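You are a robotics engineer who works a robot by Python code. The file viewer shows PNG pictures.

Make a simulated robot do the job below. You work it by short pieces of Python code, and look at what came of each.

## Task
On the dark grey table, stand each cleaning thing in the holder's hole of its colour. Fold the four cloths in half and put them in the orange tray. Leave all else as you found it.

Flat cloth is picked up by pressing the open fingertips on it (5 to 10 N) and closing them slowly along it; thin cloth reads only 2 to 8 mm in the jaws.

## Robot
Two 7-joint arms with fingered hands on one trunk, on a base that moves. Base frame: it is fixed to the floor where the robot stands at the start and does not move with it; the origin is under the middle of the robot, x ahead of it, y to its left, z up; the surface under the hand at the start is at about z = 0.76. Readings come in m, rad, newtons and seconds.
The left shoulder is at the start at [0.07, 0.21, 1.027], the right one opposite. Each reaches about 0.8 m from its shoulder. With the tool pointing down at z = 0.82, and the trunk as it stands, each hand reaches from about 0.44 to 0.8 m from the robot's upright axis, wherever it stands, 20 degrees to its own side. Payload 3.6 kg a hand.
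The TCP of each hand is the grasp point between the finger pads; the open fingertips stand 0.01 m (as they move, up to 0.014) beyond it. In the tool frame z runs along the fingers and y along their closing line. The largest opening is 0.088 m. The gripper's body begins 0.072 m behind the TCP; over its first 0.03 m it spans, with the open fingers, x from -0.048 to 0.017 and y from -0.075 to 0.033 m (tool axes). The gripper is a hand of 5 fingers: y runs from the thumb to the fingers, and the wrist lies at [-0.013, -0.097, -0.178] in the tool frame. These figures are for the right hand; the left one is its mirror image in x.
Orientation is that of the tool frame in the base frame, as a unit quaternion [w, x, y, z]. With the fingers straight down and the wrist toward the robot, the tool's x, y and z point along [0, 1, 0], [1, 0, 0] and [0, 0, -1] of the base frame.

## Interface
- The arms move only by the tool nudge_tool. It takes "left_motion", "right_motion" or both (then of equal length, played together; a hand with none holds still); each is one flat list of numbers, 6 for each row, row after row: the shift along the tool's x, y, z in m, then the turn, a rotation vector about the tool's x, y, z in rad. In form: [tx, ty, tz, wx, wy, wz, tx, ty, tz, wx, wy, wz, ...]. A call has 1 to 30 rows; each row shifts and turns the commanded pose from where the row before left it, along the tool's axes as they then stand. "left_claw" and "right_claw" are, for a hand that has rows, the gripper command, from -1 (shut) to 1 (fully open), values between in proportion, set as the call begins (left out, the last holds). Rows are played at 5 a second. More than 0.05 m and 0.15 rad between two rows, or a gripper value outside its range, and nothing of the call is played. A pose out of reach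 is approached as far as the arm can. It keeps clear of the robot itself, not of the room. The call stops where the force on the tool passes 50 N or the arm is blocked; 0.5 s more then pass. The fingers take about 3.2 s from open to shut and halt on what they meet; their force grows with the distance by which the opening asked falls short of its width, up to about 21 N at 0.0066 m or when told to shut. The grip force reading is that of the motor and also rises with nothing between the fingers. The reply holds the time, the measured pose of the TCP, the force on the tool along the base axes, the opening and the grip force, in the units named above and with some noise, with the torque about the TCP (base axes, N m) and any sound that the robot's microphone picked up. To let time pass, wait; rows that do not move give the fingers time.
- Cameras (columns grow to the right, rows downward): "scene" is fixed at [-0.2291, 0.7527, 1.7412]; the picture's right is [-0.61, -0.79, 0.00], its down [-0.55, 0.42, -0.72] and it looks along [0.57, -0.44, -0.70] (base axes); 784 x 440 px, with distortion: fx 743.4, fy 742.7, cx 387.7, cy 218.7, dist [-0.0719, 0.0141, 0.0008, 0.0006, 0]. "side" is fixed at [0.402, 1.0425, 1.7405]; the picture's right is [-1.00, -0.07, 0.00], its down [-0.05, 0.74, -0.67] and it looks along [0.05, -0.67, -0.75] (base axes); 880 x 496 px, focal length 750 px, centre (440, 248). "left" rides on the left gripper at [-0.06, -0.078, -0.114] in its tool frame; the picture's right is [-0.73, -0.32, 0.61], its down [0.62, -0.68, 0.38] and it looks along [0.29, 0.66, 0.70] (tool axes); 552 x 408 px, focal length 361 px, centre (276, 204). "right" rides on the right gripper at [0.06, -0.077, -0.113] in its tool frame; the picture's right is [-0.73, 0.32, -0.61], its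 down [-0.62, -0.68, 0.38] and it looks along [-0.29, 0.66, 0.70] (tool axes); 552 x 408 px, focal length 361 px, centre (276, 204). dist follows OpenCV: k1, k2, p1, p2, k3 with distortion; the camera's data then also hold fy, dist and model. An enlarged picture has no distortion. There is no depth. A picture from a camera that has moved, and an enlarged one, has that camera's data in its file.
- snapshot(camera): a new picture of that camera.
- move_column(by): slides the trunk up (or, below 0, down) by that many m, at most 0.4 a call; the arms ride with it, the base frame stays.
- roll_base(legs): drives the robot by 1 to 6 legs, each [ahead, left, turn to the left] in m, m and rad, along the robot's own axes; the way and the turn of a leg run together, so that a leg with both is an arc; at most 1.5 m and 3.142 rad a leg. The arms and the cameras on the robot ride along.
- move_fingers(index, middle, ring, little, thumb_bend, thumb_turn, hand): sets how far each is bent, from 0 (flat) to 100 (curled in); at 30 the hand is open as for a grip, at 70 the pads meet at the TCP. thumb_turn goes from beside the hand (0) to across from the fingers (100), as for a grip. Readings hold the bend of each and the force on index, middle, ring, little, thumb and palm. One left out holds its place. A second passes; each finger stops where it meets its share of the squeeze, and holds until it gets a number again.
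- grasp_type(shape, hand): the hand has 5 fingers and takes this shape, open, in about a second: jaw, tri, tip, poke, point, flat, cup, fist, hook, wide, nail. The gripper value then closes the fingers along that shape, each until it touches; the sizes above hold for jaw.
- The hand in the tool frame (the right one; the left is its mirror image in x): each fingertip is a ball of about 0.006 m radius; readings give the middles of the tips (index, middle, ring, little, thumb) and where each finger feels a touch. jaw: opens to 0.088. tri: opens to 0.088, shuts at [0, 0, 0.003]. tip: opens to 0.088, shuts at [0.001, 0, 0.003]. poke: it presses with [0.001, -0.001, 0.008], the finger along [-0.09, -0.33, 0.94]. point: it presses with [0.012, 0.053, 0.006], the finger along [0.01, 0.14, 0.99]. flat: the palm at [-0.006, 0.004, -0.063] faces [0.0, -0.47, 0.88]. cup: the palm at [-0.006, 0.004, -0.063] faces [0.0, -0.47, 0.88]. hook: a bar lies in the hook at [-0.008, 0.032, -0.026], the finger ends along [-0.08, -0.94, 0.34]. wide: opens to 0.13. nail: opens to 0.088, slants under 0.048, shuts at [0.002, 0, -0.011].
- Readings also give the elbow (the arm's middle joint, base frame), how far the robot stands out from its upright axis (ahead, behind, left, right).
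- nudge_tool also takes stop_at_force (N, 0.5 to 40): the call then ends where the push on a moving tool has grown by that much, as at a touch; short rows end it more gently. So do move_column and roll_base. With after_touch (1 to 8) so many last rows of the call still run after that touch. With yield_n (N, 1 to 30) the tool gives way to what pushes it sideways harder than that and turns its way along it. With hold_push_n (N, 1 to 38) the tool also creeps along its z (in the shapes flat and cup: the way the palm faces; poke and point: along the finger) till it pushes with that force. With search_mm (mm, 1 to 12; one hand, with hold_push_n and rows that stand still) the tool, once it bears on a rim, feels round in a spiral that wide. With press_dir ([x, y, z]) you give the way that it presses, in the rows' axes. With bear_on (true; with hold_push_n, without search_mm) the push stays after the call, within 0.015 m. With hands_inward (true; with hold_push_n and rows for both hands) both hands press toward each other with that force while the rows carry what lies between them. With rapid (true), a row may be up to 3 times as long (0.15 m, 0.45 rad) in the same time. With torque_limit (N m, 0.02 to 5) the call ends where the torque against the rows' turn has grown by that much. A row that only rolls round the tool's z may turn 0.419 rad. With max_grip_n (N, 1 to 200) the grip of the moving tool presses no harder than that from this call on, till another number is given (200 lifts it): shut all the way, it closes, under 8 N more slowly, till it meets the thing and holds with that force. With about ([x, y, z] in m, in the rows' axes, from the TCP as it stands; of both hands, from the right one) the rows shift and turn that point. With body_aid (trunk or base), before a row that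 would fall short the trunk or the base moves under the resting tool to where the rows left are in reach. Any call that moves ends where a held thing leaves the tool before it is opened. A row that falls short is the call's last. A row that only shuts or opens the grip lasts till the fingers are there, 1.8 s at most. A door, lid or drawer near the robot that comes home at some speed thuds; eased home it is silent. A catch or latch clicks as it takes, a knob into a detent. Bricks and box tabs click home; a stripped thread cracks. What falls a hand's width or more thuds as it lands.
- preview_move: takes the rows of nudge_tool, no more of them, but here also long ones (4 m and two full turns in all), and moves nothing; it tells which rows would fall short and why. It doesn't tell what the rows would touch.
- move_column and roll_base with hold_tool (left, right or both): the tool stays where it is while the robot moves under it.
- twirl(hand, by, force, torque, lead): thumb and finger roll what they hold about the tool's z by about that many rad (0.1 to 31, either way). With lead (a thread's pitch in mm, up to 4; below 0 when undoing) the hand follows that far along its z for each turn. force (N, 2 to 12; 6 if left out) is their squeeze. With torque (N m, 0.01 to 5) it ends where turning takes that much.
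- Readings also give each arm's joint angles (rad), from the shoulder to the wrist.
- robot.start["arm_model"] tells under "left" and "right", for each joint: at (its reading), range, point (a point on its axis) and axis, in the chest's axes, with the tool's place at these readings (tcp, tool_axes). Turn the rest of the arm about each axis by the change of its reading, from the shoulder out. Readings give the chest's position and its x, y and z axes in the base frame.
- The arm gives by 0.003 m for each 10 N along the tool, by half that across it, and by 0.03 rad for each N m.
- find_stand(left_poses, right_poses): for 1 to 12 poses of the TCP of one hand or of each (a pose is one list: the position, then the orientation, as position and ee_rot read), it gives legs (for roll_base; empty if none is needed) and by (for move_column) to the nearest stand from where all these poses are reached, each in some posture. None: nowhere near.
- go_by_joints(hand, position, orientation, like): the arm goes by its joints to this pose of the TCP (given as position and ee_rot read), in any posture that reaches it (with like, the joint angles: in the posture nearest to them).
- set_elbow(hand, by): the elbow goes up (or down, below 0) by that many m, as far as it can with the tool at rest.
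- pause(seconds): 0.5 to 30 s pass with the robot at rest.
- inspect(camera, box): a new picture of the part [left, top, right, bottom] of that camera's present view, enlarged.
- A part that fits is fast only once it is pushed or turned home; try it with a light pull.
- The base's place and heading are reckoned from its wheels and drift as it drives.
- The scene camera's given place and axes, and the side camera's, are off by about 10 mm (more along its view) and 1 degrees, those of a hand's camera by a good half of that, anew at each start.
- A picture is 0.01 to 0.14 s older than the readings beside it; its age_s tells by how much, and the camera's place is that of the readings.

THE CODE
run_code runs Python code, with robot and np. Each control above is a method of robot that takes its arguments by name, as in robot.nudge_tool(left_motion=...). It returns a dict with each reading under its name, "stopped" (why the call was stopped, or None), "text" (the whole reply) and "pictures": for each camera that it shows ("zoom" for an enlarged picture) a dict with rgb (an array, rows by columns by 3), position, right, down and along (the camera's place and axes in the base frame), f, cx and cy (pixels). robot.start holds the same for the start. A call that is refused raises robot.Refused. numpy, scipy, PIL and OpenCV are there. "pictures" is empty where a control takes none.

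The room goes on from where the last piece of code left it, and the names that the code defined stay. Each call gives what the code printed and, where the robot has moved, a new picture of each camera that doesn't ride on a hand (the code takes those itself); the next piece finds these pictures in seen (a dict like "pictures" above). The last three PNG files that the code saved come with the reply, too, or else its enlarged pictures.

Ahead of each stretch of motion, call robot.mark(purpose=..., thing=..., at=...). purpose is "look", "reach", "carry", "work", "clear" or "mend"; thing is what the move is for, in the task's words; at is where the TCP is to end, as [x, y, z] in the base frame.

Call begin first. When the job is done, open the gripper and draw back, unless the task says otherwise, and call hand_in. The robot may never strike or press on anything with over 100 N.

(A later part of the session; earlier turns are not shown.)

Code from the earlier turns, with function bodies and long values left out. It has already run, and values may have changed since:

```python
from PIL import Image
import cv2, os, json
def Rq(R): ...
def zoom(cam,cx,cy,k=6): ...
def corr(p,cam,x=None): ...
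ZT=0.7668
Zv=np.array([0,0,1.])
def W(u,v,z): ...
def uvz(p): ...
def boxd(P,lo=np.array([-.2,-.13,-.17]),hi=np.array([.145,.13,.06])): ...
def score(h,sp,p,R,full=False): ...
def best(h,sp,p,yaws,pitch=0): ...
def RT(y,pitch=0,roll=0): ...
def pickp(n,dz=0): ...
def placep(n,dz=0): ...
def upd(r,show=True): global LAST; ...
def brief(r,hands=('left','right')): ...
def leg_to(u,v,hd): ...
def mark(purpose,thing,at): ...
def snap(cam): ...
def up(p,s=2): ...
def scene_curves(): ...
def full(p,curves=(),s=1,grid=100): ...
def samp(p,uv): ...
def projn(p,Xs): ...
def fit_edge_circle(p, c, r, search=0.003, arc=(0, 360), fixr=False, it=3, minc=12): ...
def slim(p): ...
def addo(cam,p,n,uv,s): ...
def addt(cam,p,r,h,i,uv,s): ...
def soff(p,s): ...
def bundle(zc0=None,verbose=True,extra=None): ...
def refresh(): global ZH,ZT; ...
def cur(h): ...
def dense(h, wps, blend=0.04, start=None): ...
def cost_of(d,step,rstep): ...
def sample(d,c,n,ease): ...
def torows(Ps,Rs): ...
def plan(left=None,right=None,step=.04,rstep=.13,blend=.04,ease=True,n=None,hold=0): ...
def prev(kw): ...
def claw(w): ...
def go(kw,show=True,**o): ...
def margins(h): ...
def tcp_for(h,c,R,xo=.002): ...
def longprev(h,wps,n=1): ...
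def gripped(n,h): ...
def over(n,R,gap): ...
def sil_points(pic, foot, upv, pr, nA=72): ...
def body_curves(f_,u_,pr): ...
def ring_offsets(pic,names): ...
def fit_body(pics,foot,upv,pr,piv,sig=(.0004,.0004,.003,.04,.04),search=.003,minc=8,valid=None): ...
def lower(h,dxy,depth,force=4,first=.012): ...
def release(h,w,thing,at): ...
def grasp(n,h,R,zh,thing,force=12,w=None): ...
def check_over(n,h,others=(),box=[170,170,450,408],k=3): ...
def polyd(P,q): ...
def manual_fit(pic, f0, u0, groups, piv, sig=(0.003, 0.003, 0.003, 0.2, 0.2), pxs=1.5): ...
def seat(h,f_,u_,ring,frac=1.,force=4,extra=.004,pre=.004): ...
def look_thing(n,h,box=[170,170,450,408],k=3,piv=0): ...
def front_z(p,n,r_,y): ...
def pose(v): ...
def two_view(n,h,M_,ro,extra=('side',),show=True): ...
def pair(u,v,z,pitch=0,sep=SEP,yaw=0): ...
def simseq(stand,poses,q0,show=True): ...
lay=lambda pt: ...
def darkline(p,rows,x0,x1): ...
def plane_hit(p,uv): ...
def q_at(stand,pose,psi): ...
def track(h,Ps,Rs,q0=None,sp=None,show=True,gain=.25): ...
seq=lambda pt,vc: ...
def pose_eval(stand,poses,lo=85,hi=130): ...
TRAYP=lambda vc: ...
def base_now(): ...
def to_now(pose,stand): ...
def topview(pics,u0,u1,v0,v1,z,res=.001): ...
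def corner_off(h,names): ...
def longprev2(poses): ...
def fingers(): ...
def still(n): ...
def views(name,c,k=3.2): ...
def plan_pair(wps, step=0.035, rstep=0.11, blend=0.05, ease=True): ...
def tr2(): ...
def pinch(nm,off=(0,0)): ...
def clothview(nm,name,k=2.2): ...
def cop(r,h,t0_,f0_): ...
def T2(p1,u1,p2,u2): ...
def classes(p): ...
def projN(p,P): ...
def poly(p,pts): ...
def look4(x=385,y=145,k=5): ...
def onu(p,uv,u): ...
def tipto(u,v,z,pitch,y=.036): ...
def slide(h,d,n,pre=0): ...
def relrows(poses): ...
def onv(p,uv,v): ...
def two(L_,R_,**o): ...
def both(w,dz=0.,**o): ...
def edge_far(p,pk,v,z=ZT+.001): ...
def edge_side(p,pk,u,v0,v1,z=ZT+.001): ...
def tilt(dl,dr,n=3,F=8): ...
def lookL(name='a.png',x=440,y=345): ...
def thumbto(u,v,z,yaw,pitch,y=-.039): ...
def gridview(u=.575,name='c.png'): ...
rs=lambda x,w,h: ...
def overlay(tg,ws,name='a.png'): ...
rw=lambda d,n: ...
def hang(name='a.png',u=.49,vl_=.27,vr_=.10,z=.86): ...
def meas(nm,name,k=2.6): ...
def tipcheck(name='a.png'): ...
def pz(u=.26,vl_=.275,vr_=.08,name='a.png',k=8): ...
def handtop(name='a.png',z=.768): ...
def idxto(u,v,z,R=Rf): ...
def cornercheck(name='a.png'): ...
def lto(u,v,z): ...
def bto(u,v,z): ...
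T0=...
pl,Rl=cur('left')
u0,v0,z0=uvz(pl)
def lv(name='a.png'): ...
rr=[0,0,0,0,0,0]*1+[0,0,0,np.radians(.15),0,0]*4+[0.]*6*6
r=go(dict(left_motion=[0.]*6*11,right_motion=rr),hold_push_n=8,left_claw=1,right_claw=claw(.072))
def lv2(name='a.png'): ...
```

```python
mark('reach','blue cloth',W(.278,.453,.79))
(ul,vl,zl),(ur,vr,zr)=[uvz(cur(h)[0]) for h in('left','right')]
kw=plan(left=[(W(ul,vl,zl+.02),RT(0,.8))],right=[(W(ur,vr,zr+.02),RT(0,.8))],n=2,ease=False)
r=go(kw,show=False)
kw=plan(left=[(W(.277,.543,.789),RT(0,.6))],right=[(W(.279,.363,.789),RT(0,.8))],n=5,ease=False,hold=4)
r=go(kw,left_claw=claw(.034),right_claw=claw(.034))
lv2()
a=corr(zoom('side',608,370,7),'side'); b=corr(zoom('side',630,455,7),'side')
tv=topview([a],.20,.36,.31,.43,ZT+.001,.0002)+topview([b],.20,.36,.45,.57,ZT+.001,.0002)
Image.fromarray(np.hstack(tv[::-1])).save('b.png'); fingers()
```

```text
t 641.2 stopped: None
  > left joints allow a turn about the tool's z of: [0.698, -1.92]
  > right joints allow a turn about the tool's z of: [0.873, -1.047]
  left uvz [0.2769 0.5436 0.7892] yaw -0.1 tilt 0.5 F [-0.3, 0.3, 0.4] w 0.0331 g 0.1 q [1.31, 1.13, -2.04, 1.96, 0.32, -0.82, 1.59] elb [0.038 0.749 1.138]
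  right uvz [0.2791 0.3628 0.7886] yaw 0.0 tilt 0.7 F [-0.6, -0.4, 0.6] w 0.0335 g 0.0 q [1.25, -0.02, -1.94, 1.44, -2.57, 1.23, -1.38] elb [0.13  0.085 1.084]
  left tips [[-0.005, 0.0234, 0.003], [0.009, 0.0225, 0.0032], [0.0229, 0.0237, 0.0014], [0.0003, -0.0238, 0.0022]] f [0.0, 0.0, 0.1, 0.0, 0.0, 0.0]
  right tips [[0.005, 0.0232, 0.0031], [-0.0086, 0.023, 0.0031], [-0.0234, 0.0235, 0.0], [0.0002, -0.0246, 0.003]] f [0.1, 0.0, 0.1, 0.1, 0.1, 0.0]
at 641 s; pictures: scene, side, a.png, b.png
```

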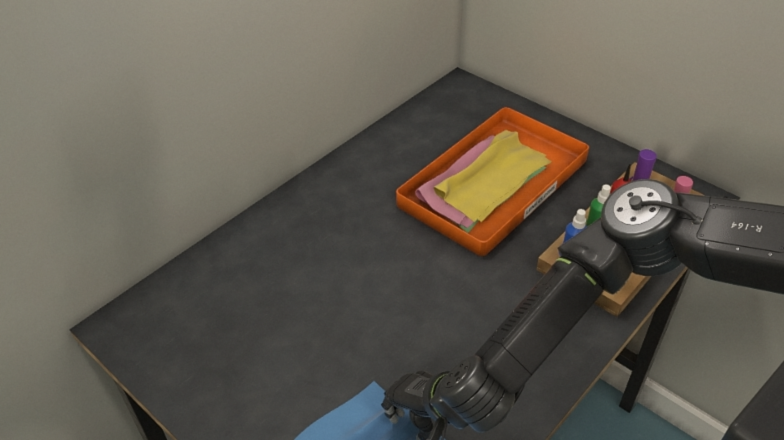

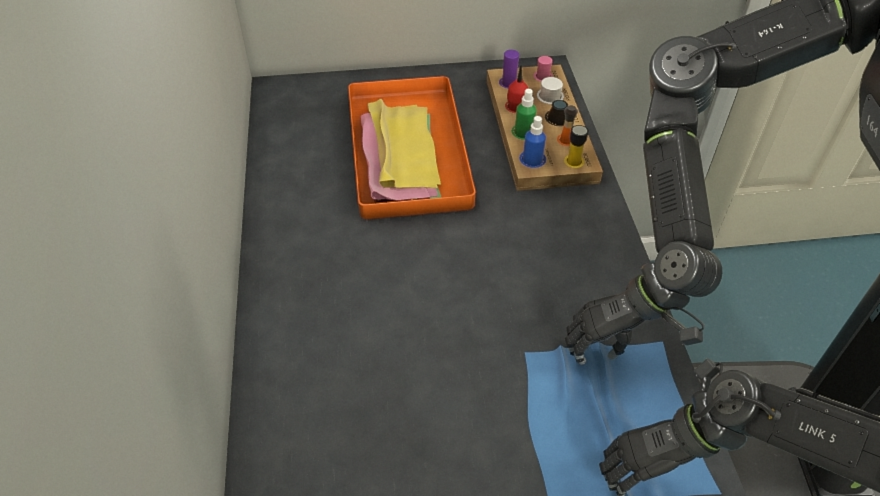

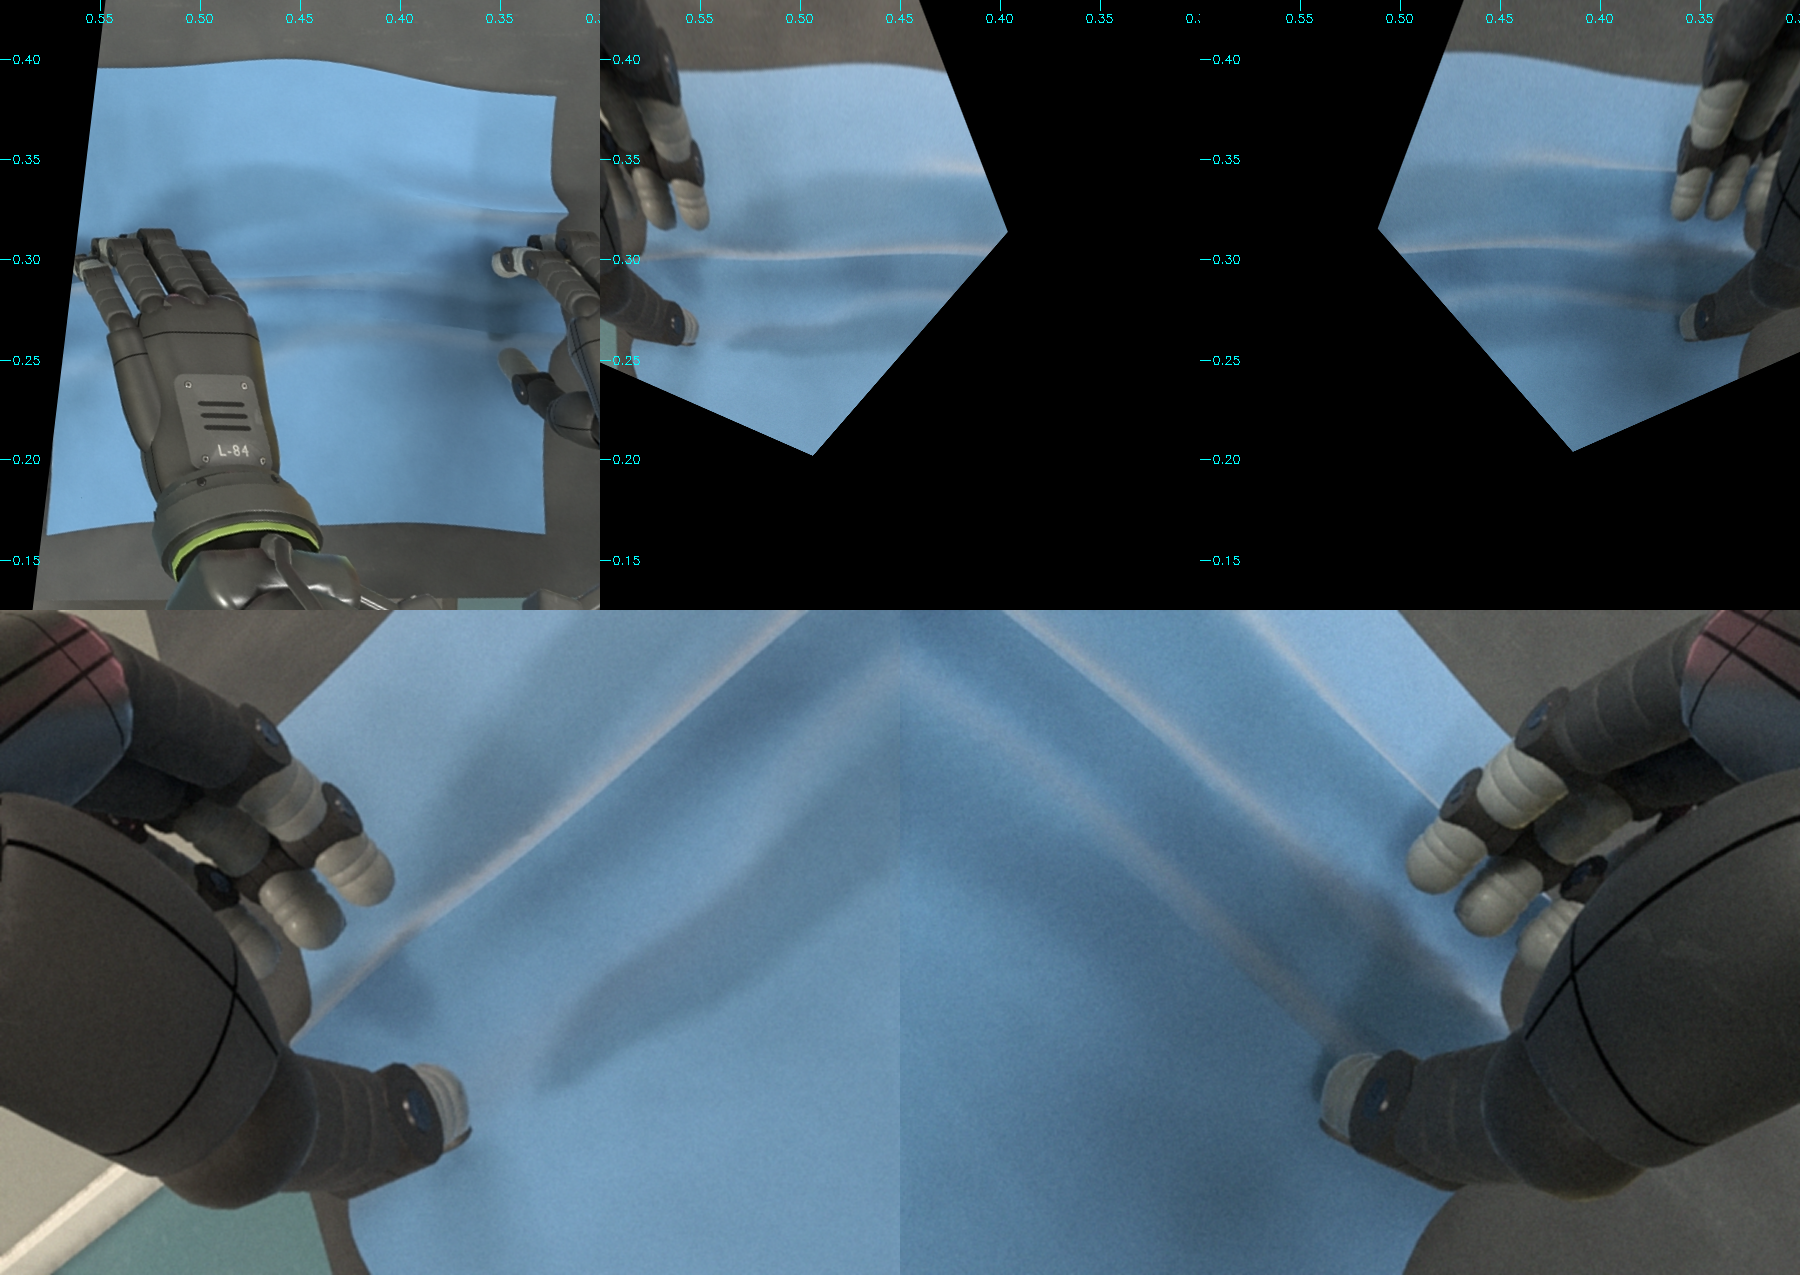

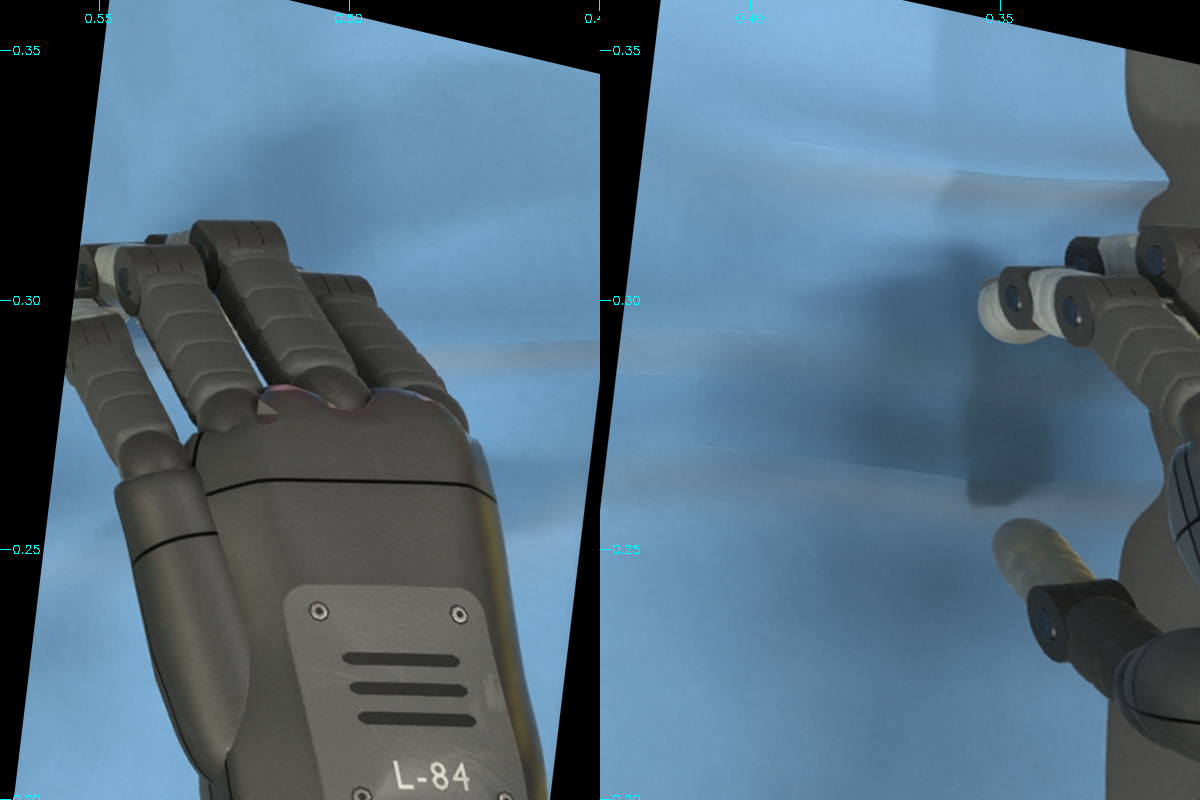

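```python
mark('reach','blue cloth',W(.279,.453,.771))
kw=plan(left=[(W(.278,.543,.7715),RT(0,.6))],right=[(W(.280,.363,.7712),RT(0,.6))],n=4,ease=False)
r=go(kw,left_claw=claw(.029),right_claw=claw(.029),show=False)
r=go(still(3),hold_push_n=9)
cop(r,'left',*T0['left']); cop(r,'right',*T0['right']); fingers()
pz(.28,.545,.363,'a.png',7)
```

```text
t 643.8 stopped: None
  > left joints allow a turn about the tool's z of: [0.698, -2.094]
  > right joints allow a turn about the tool's z of: [0.698, -1.047]
  left uvz [0.2775 0.5422 0.7705] yaw -0.1 tilt 0.5 F [-0.3, 1.1, 9.1] w 0.0304 g 0.0 q [1.26, 1.09, -2.03, 1.9, 0.28, -0.79, 1.63] elb [0.045 0.743 1.128]
  right uvz [0.2796 0.363  0.7705] yaw 0.2 tilt 0.7 F [-0.4, -0.5, 9.7] w 0.0302 g 0.0 q [1.19, -0.03, -1.94, 1.38, -2.62, 1.19, -1.4] elb [0.124 0.089 1.069]
left force [-0.3  0.8  8.6] torque [-0.02  0.22 -0.02] centre of pressure along u -0.025
right force [-0.9 -0.5  8.7] torque [ 0.01 -0.   -0.03] centre of pressure along u 0.001
  left tips [[-0.0049, 0.0197, 0.0033], [0.0098, 0.0194, 0.0027], [0.0231, 0.0212, 0.0], [0.0004, -0.0216, 0.0025]] f [0.1, 0.1, 0.0, 0.1, 0.1, 0.0]
  right tips [[0.0052, 0.0208, 0.0039], [-0.0087, 0.0199, 0.0032], [-0.0231, 0.0211, -0.0008], [-0.0002, -0.0218, 0.0022]] f [0.0, 0.0, 0.0, 0.0, 0.0, 0.0]
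at 644 s; pictures: scene, side, a.png
```

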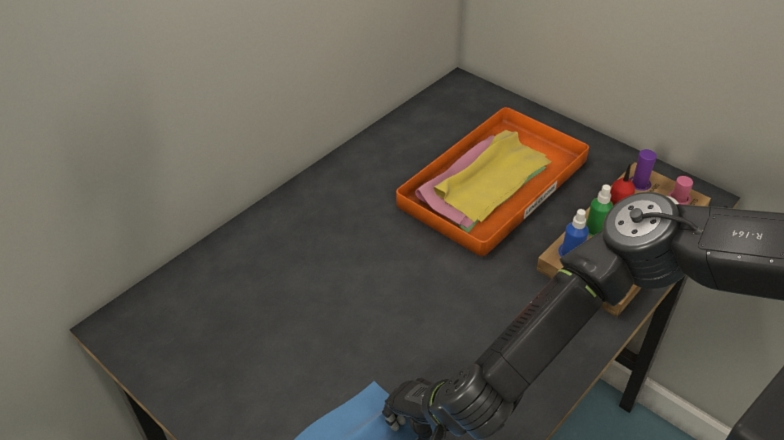

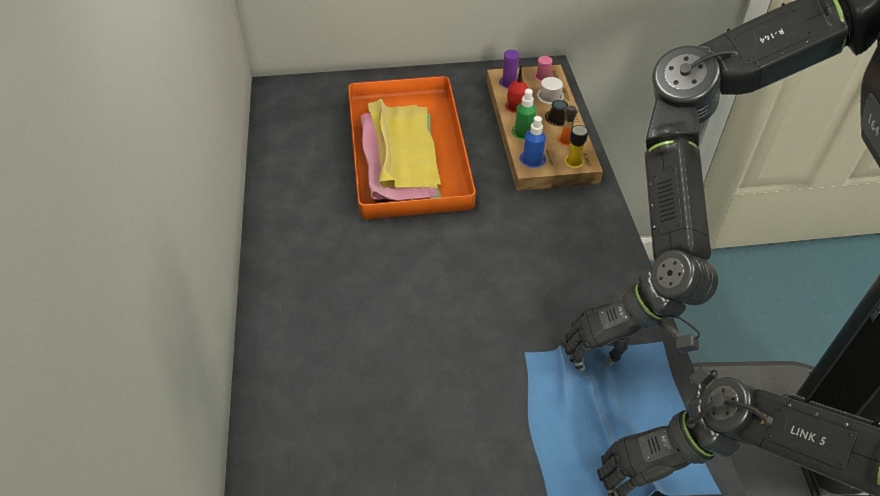

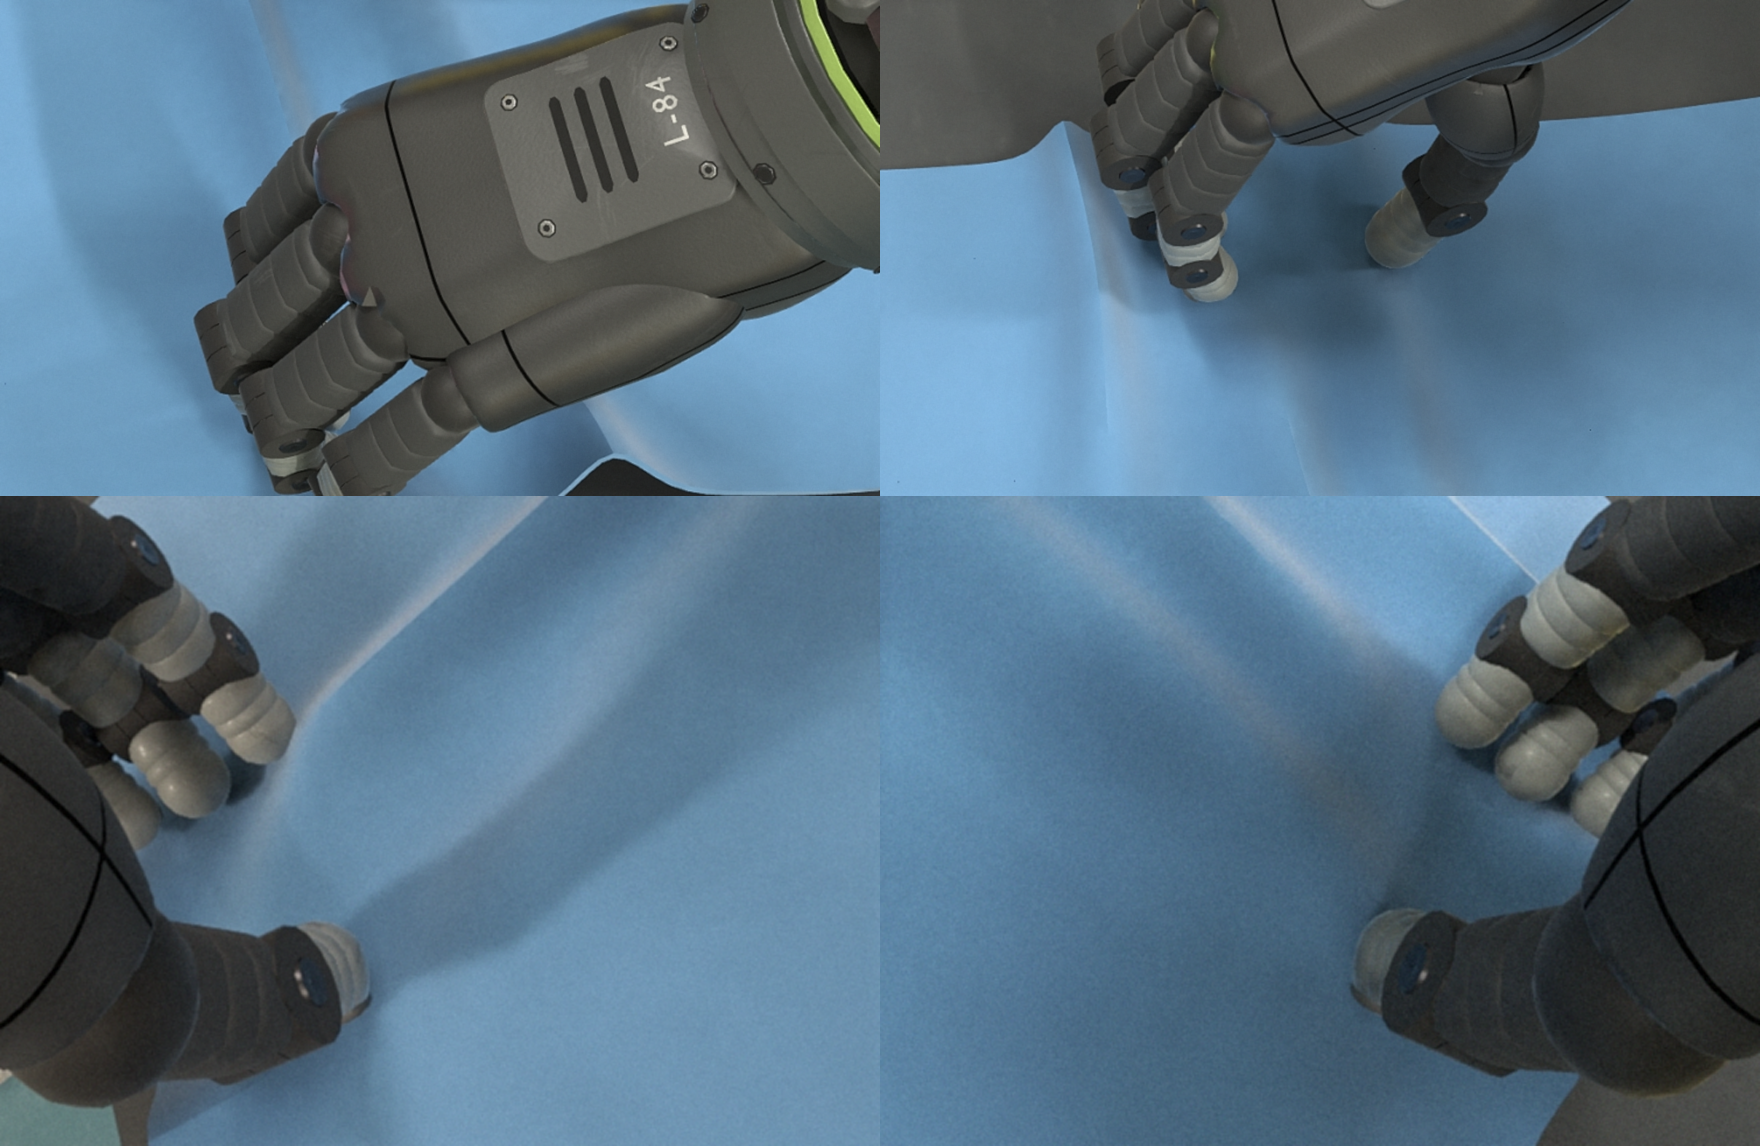

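```python
mark('work','blue cloth',W(.279,.453,.7705))
c=tilt(-1.2,.3,3,9); fingers()
```

```text
t 645.4 stopped: None
  > left joints allow a turn about the tool's z of: [0.698, -2.094]
  > right joints allow a turn about the tool's z of: [0.698, -1.047]
  left uvz [0.278  0.5425 0.7708] yaw -0.1 tilt 0.6 F [-0.6, 0.5, 7.5] w 0.0282 g 0.0 q [1.27, 1.09, -2.03, 1.9, 0.31, -0.79, 1.6] elb [0.046 0.741 1.13 ]
  right uvz [0.2794 0.3632 0.7706] yaw 0.2 tilt 0.6 F [0.1, -0.6, 9.0] w 0.0302 g 0.1 q [1.2, -0.03, -1.93, 1.38, -2.61, 1.19, -1.4] elb [0.124 0.089 1.069]
left force [-0.7  0.2  7. ] torque [ 0.03 -0.03 -0.02] centre of pressure along u 0.004
right force [-0.5 -0.7  8. ] torque [0.01 0.1  0.01] centre of pressure along u -0.012
  left tips [[-0.0049, 0.0197, 0.0033], [0.0087, 0.0197, 0.0033], [0.0231, 0.0212, 0.0], [0.0005, -0.0218, 0.0033]] f [0.1, 0.1, 0.1, 0.0, 0.0, 0.0]
  right tips [[0.0054, 0.0202, 0.0028], [-0.0087, 0.0218, 0.0028], [-0.0231, 0.0211, -0.0008], [-0.0002, -0.0218, 0.0022]] f [0.0, 0.0, 0.1, 0.0, 0.0, 0.0]
at 645 s; pictures: scene, side
```

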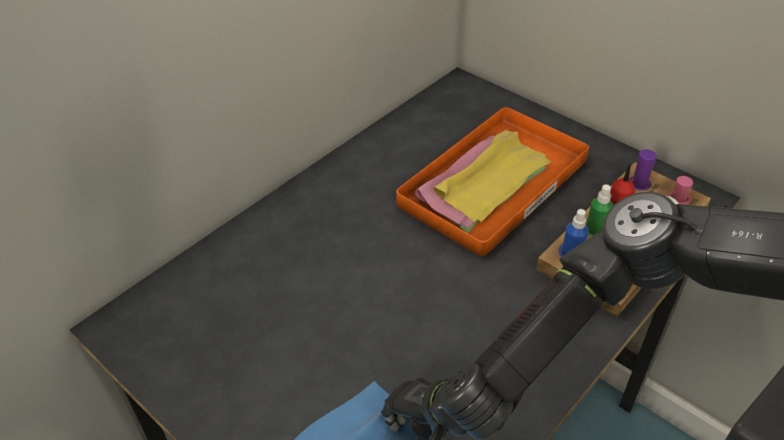

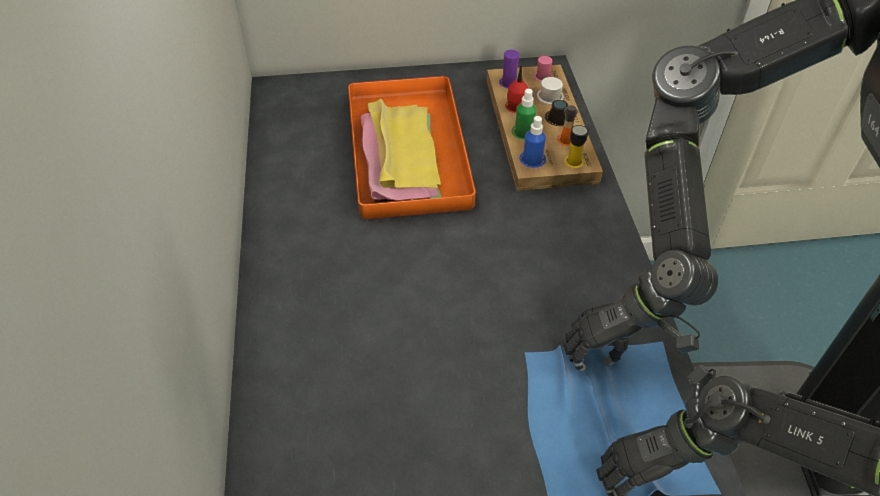

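```python
r=go(dict(left_motion=rw(.3,3),right_motion=rw(0,3)),hold_push_n=9,left_claw=claw(.016),right_claw=claw(.016))
cop(r,'left',*T0['left']); cop(r,'right',*T0['right']); fingers()
pz(.28,.545,.363,'a.png',7)
```

```text
t 646.8 stopped: None
  > left joints allow a turn about the tool's z of: [0.698, -2.094]
  > right joints allow a turn about the tool's z of: [0.698, -1.047]
  left uvz [0.2789 0.5423 0.7697] yaw -0.2 tilt 0.3 F [1.8, 0.0, 7.7] w 0.0123 g 3.3 q [1.26, 1.09, -2.03, 1.9, 0.3, -0.79, 1.61] elb [0.046 0.741 1.129]
  right uvz [0.2799 0.3632 0.7692] yaw 0.0 tilt 0.9 F [0.8, -0.3, 6.1] w 0.0112 g 2.0 q [1.19, -0.03, -1.94, 1.37, -2.62, 1.19, -1.4] elb [0.124 0.09  1.069]
left force [ 1.6 -0.7  7.2] torque [-0.03 -0.01  0.01] centre of pressure along u -0.000
right force [ 0.3 -0.6  5.1] torque [ 0.02 -0.15 -0.02] centre of pressure along u 0.028
  left tips [[-0.0055, 0.0094, 0.0022], [0.009, 0.0101, 0.0018], [0.0222, 0.0085, -0.0008], [-0.0008, -0.0031, -0.0005]] f [0.0, 0.0, 0.0, 0.0, 0.1, 0.0]
  right tips [[0.0052, 0.0082, 0.002], [-0.0086, 0.0078, 0.002], [-0.0228, 0.0068, 0.0012], [0.0008, -0.0044, 0.0]] f [0.1, 0.0, 0.0, 0.0, 0.0, 0.0]
at 647 s; pictures: scene, side, a.png
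```

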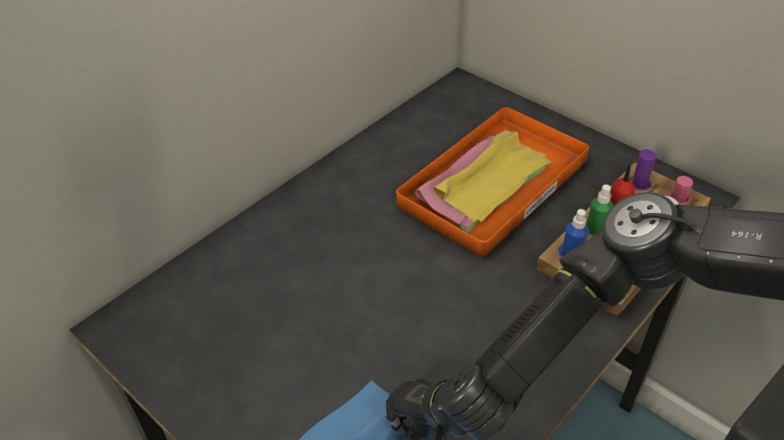

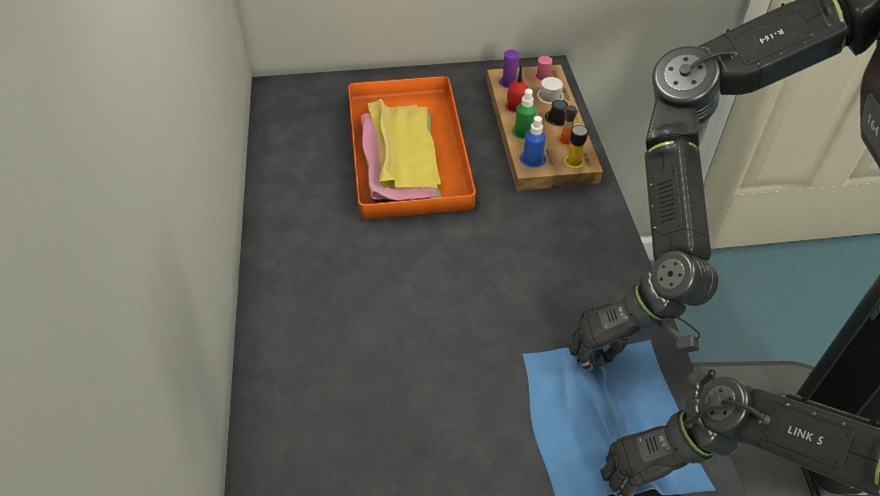

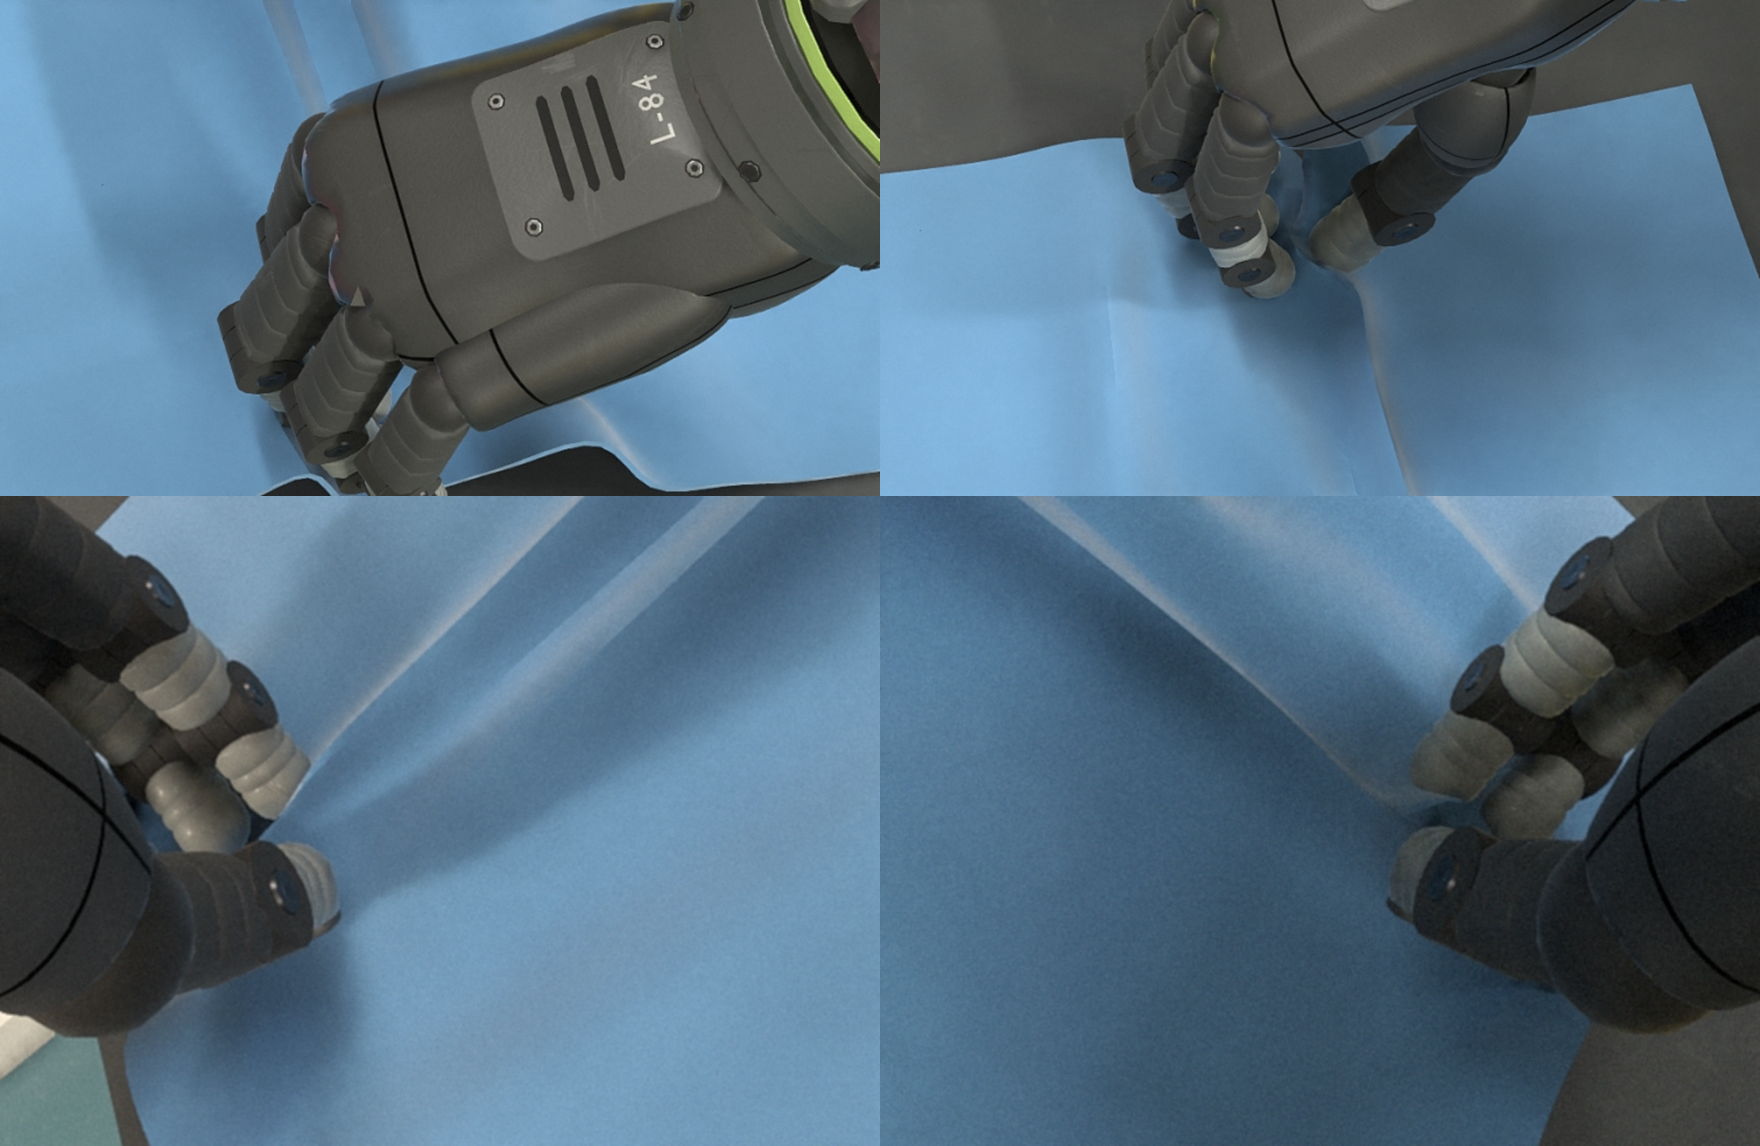

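```python
mark('mend','blue cloth',W(.28,.453,.795))
(ul,vl,zl),(ur,vr,zr)=[uvz(cur(h)[0]) for h in('left','right')]
kw=plan(left=[(W(ul,vl,.794),RT(0,.6))],right=[(W(ur,vr,.794),RT(0,.8))],n=3,ease=False)
r=go(kw)
lv2(); fingers()
```

```text
t 648.4 stopped: stopped in row 3 (right hand): the held thing left the tool; the commanded pose is now the measured one
  > left joints allow a turn about the tool's z of: [0.698, -1.92]
  > right joints allow a turn about the tool's z of: [0.873, -1.047]
  > stopped in row 3 (right hand): the held thing left the tool; the commanded pose is now the measured one
  left uvz [0.278  0.5427 0.7907] yaw -0.1 tilt 0.4 F [0.3, 0.6, 0.5] w 0.0153 g 0.2 q [1.3, 1.13, -2.02, 1.96, 0.33, -0.82, 1.58] elb [0.038 0.749 1.137]
  right uvz [0.2795 0.3632 0.7921] yaw 0.0 tilt 0.7 F [0.0, -0.3, 0.3] w 0.0163 g 0.1 q [1.26, -0.02, -1.94, 1.45, -2.57, 1.23, -1.38] elb [0.131 0.085 1.087]
  left tips [[-0.0054, 0.0142, 0.0029], [0.009, 0.0129, 0.0024], [0.0225, 0.011, 0.0001], [0.0004, -0.0148, 0.002]] f [0.1, 0.0, 0.0, 0.1, 0.1, 0.0]
  right tips [[0.006, 0.0143, 0.0033], [-0.0091, 0.0144, 0.0026], [-0.0224, 0.014, -0.0003], [-0.0006, -0.0141, 0.0026]] f [0.0, 0.1, 0.1, 0.1, 0.0, 0.0]
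at 648 s; pictures: scene, side, a.png
```

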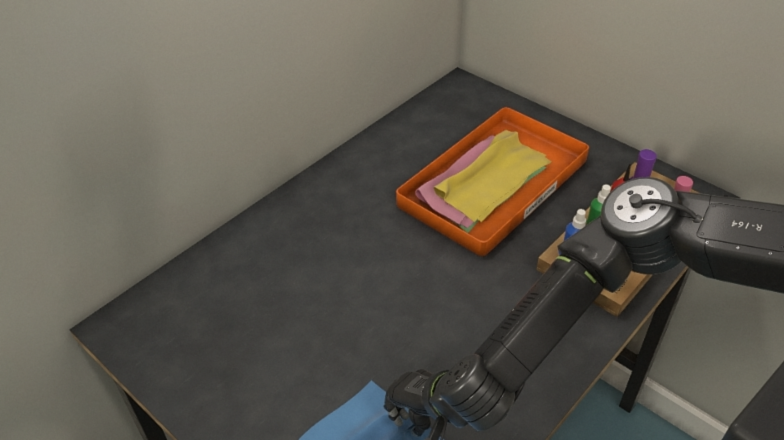

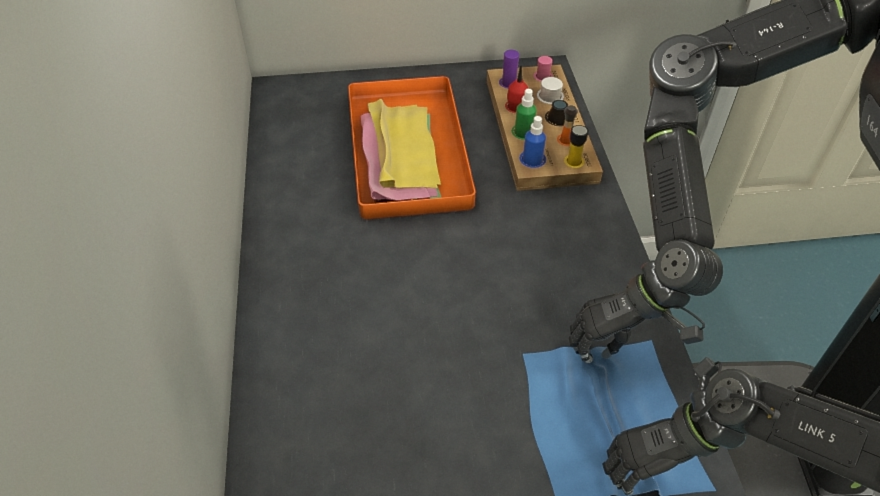

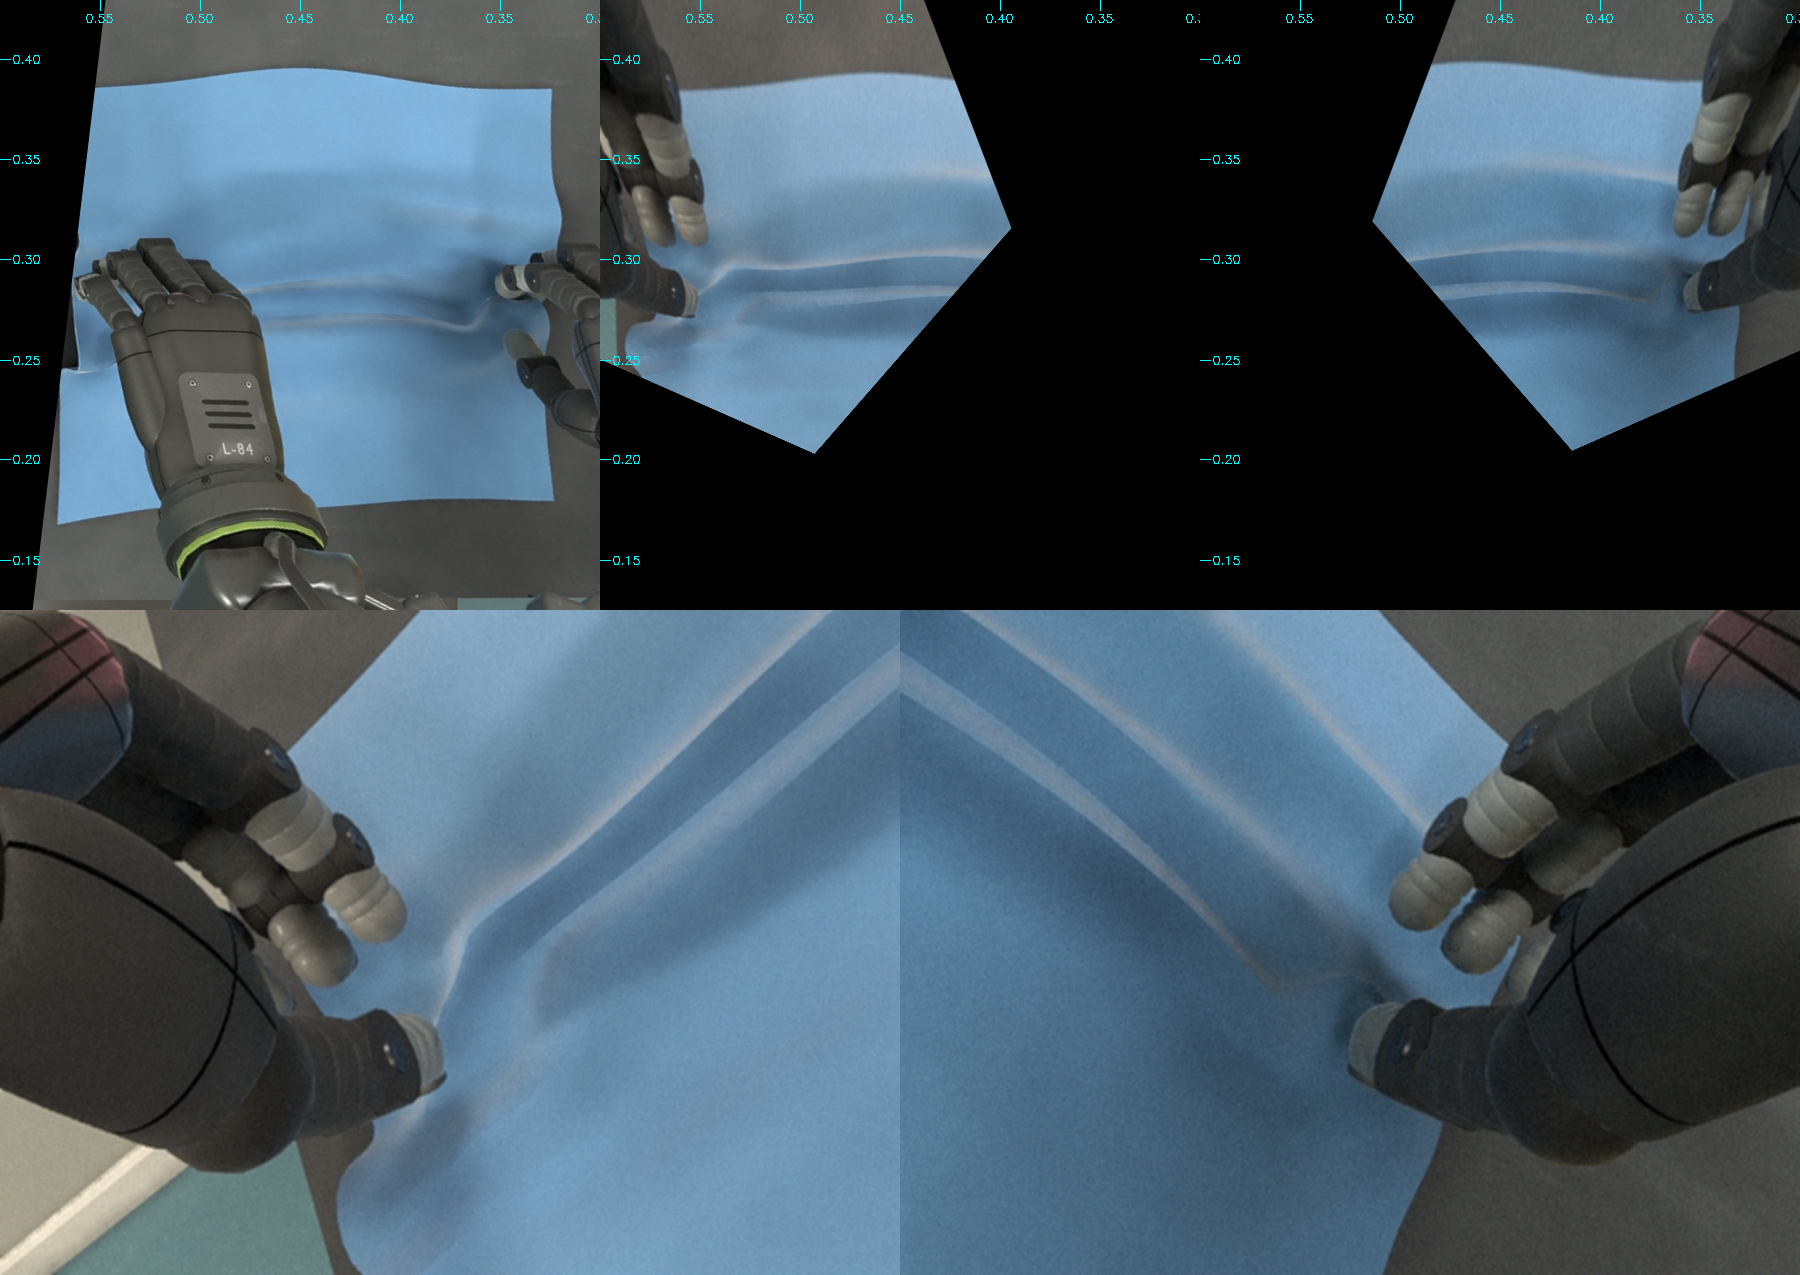

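```python
a=corr(zoom('side',600,368,9),'side'); b=corr(zoom('side',635,470,9),'side'); c=zoom('left',300,300,3); d=zoom('right',250,300,3)
Image.fromarray(np.vstack([np.hstack([rs(b['rgb'],880,496),rs(a['rgb'],880,496)]),np.hstack([rs(c['rgb'],880,650),rs(d['rgb'],880,650)])])).save('a.png')
def enh(im):
    g=im.astype(float); m=cv2.GaussianBlur(g,(0,0),40); return np.clip(m+(cv2.GaussianBlur(g,(0,0),1.5)-m)*2.5,0,255).astype(np.uint8)
e=zoom('scene',400,420,8)
tl=topview([c],.23,.33,.50,.60,.772,.00016)[0]; tr=topview([d],.23,.33,.31,.41,.772,.00016)[0]; ts=topview([a],.23,.33,.31,.41,.772,.00016)[0]
Image.fromarray(np.hstack([enh(tl),enh(tr),enh(ts)])).save('b.png')
```

```text
at 648 s; pictures: a.png, b.png
```

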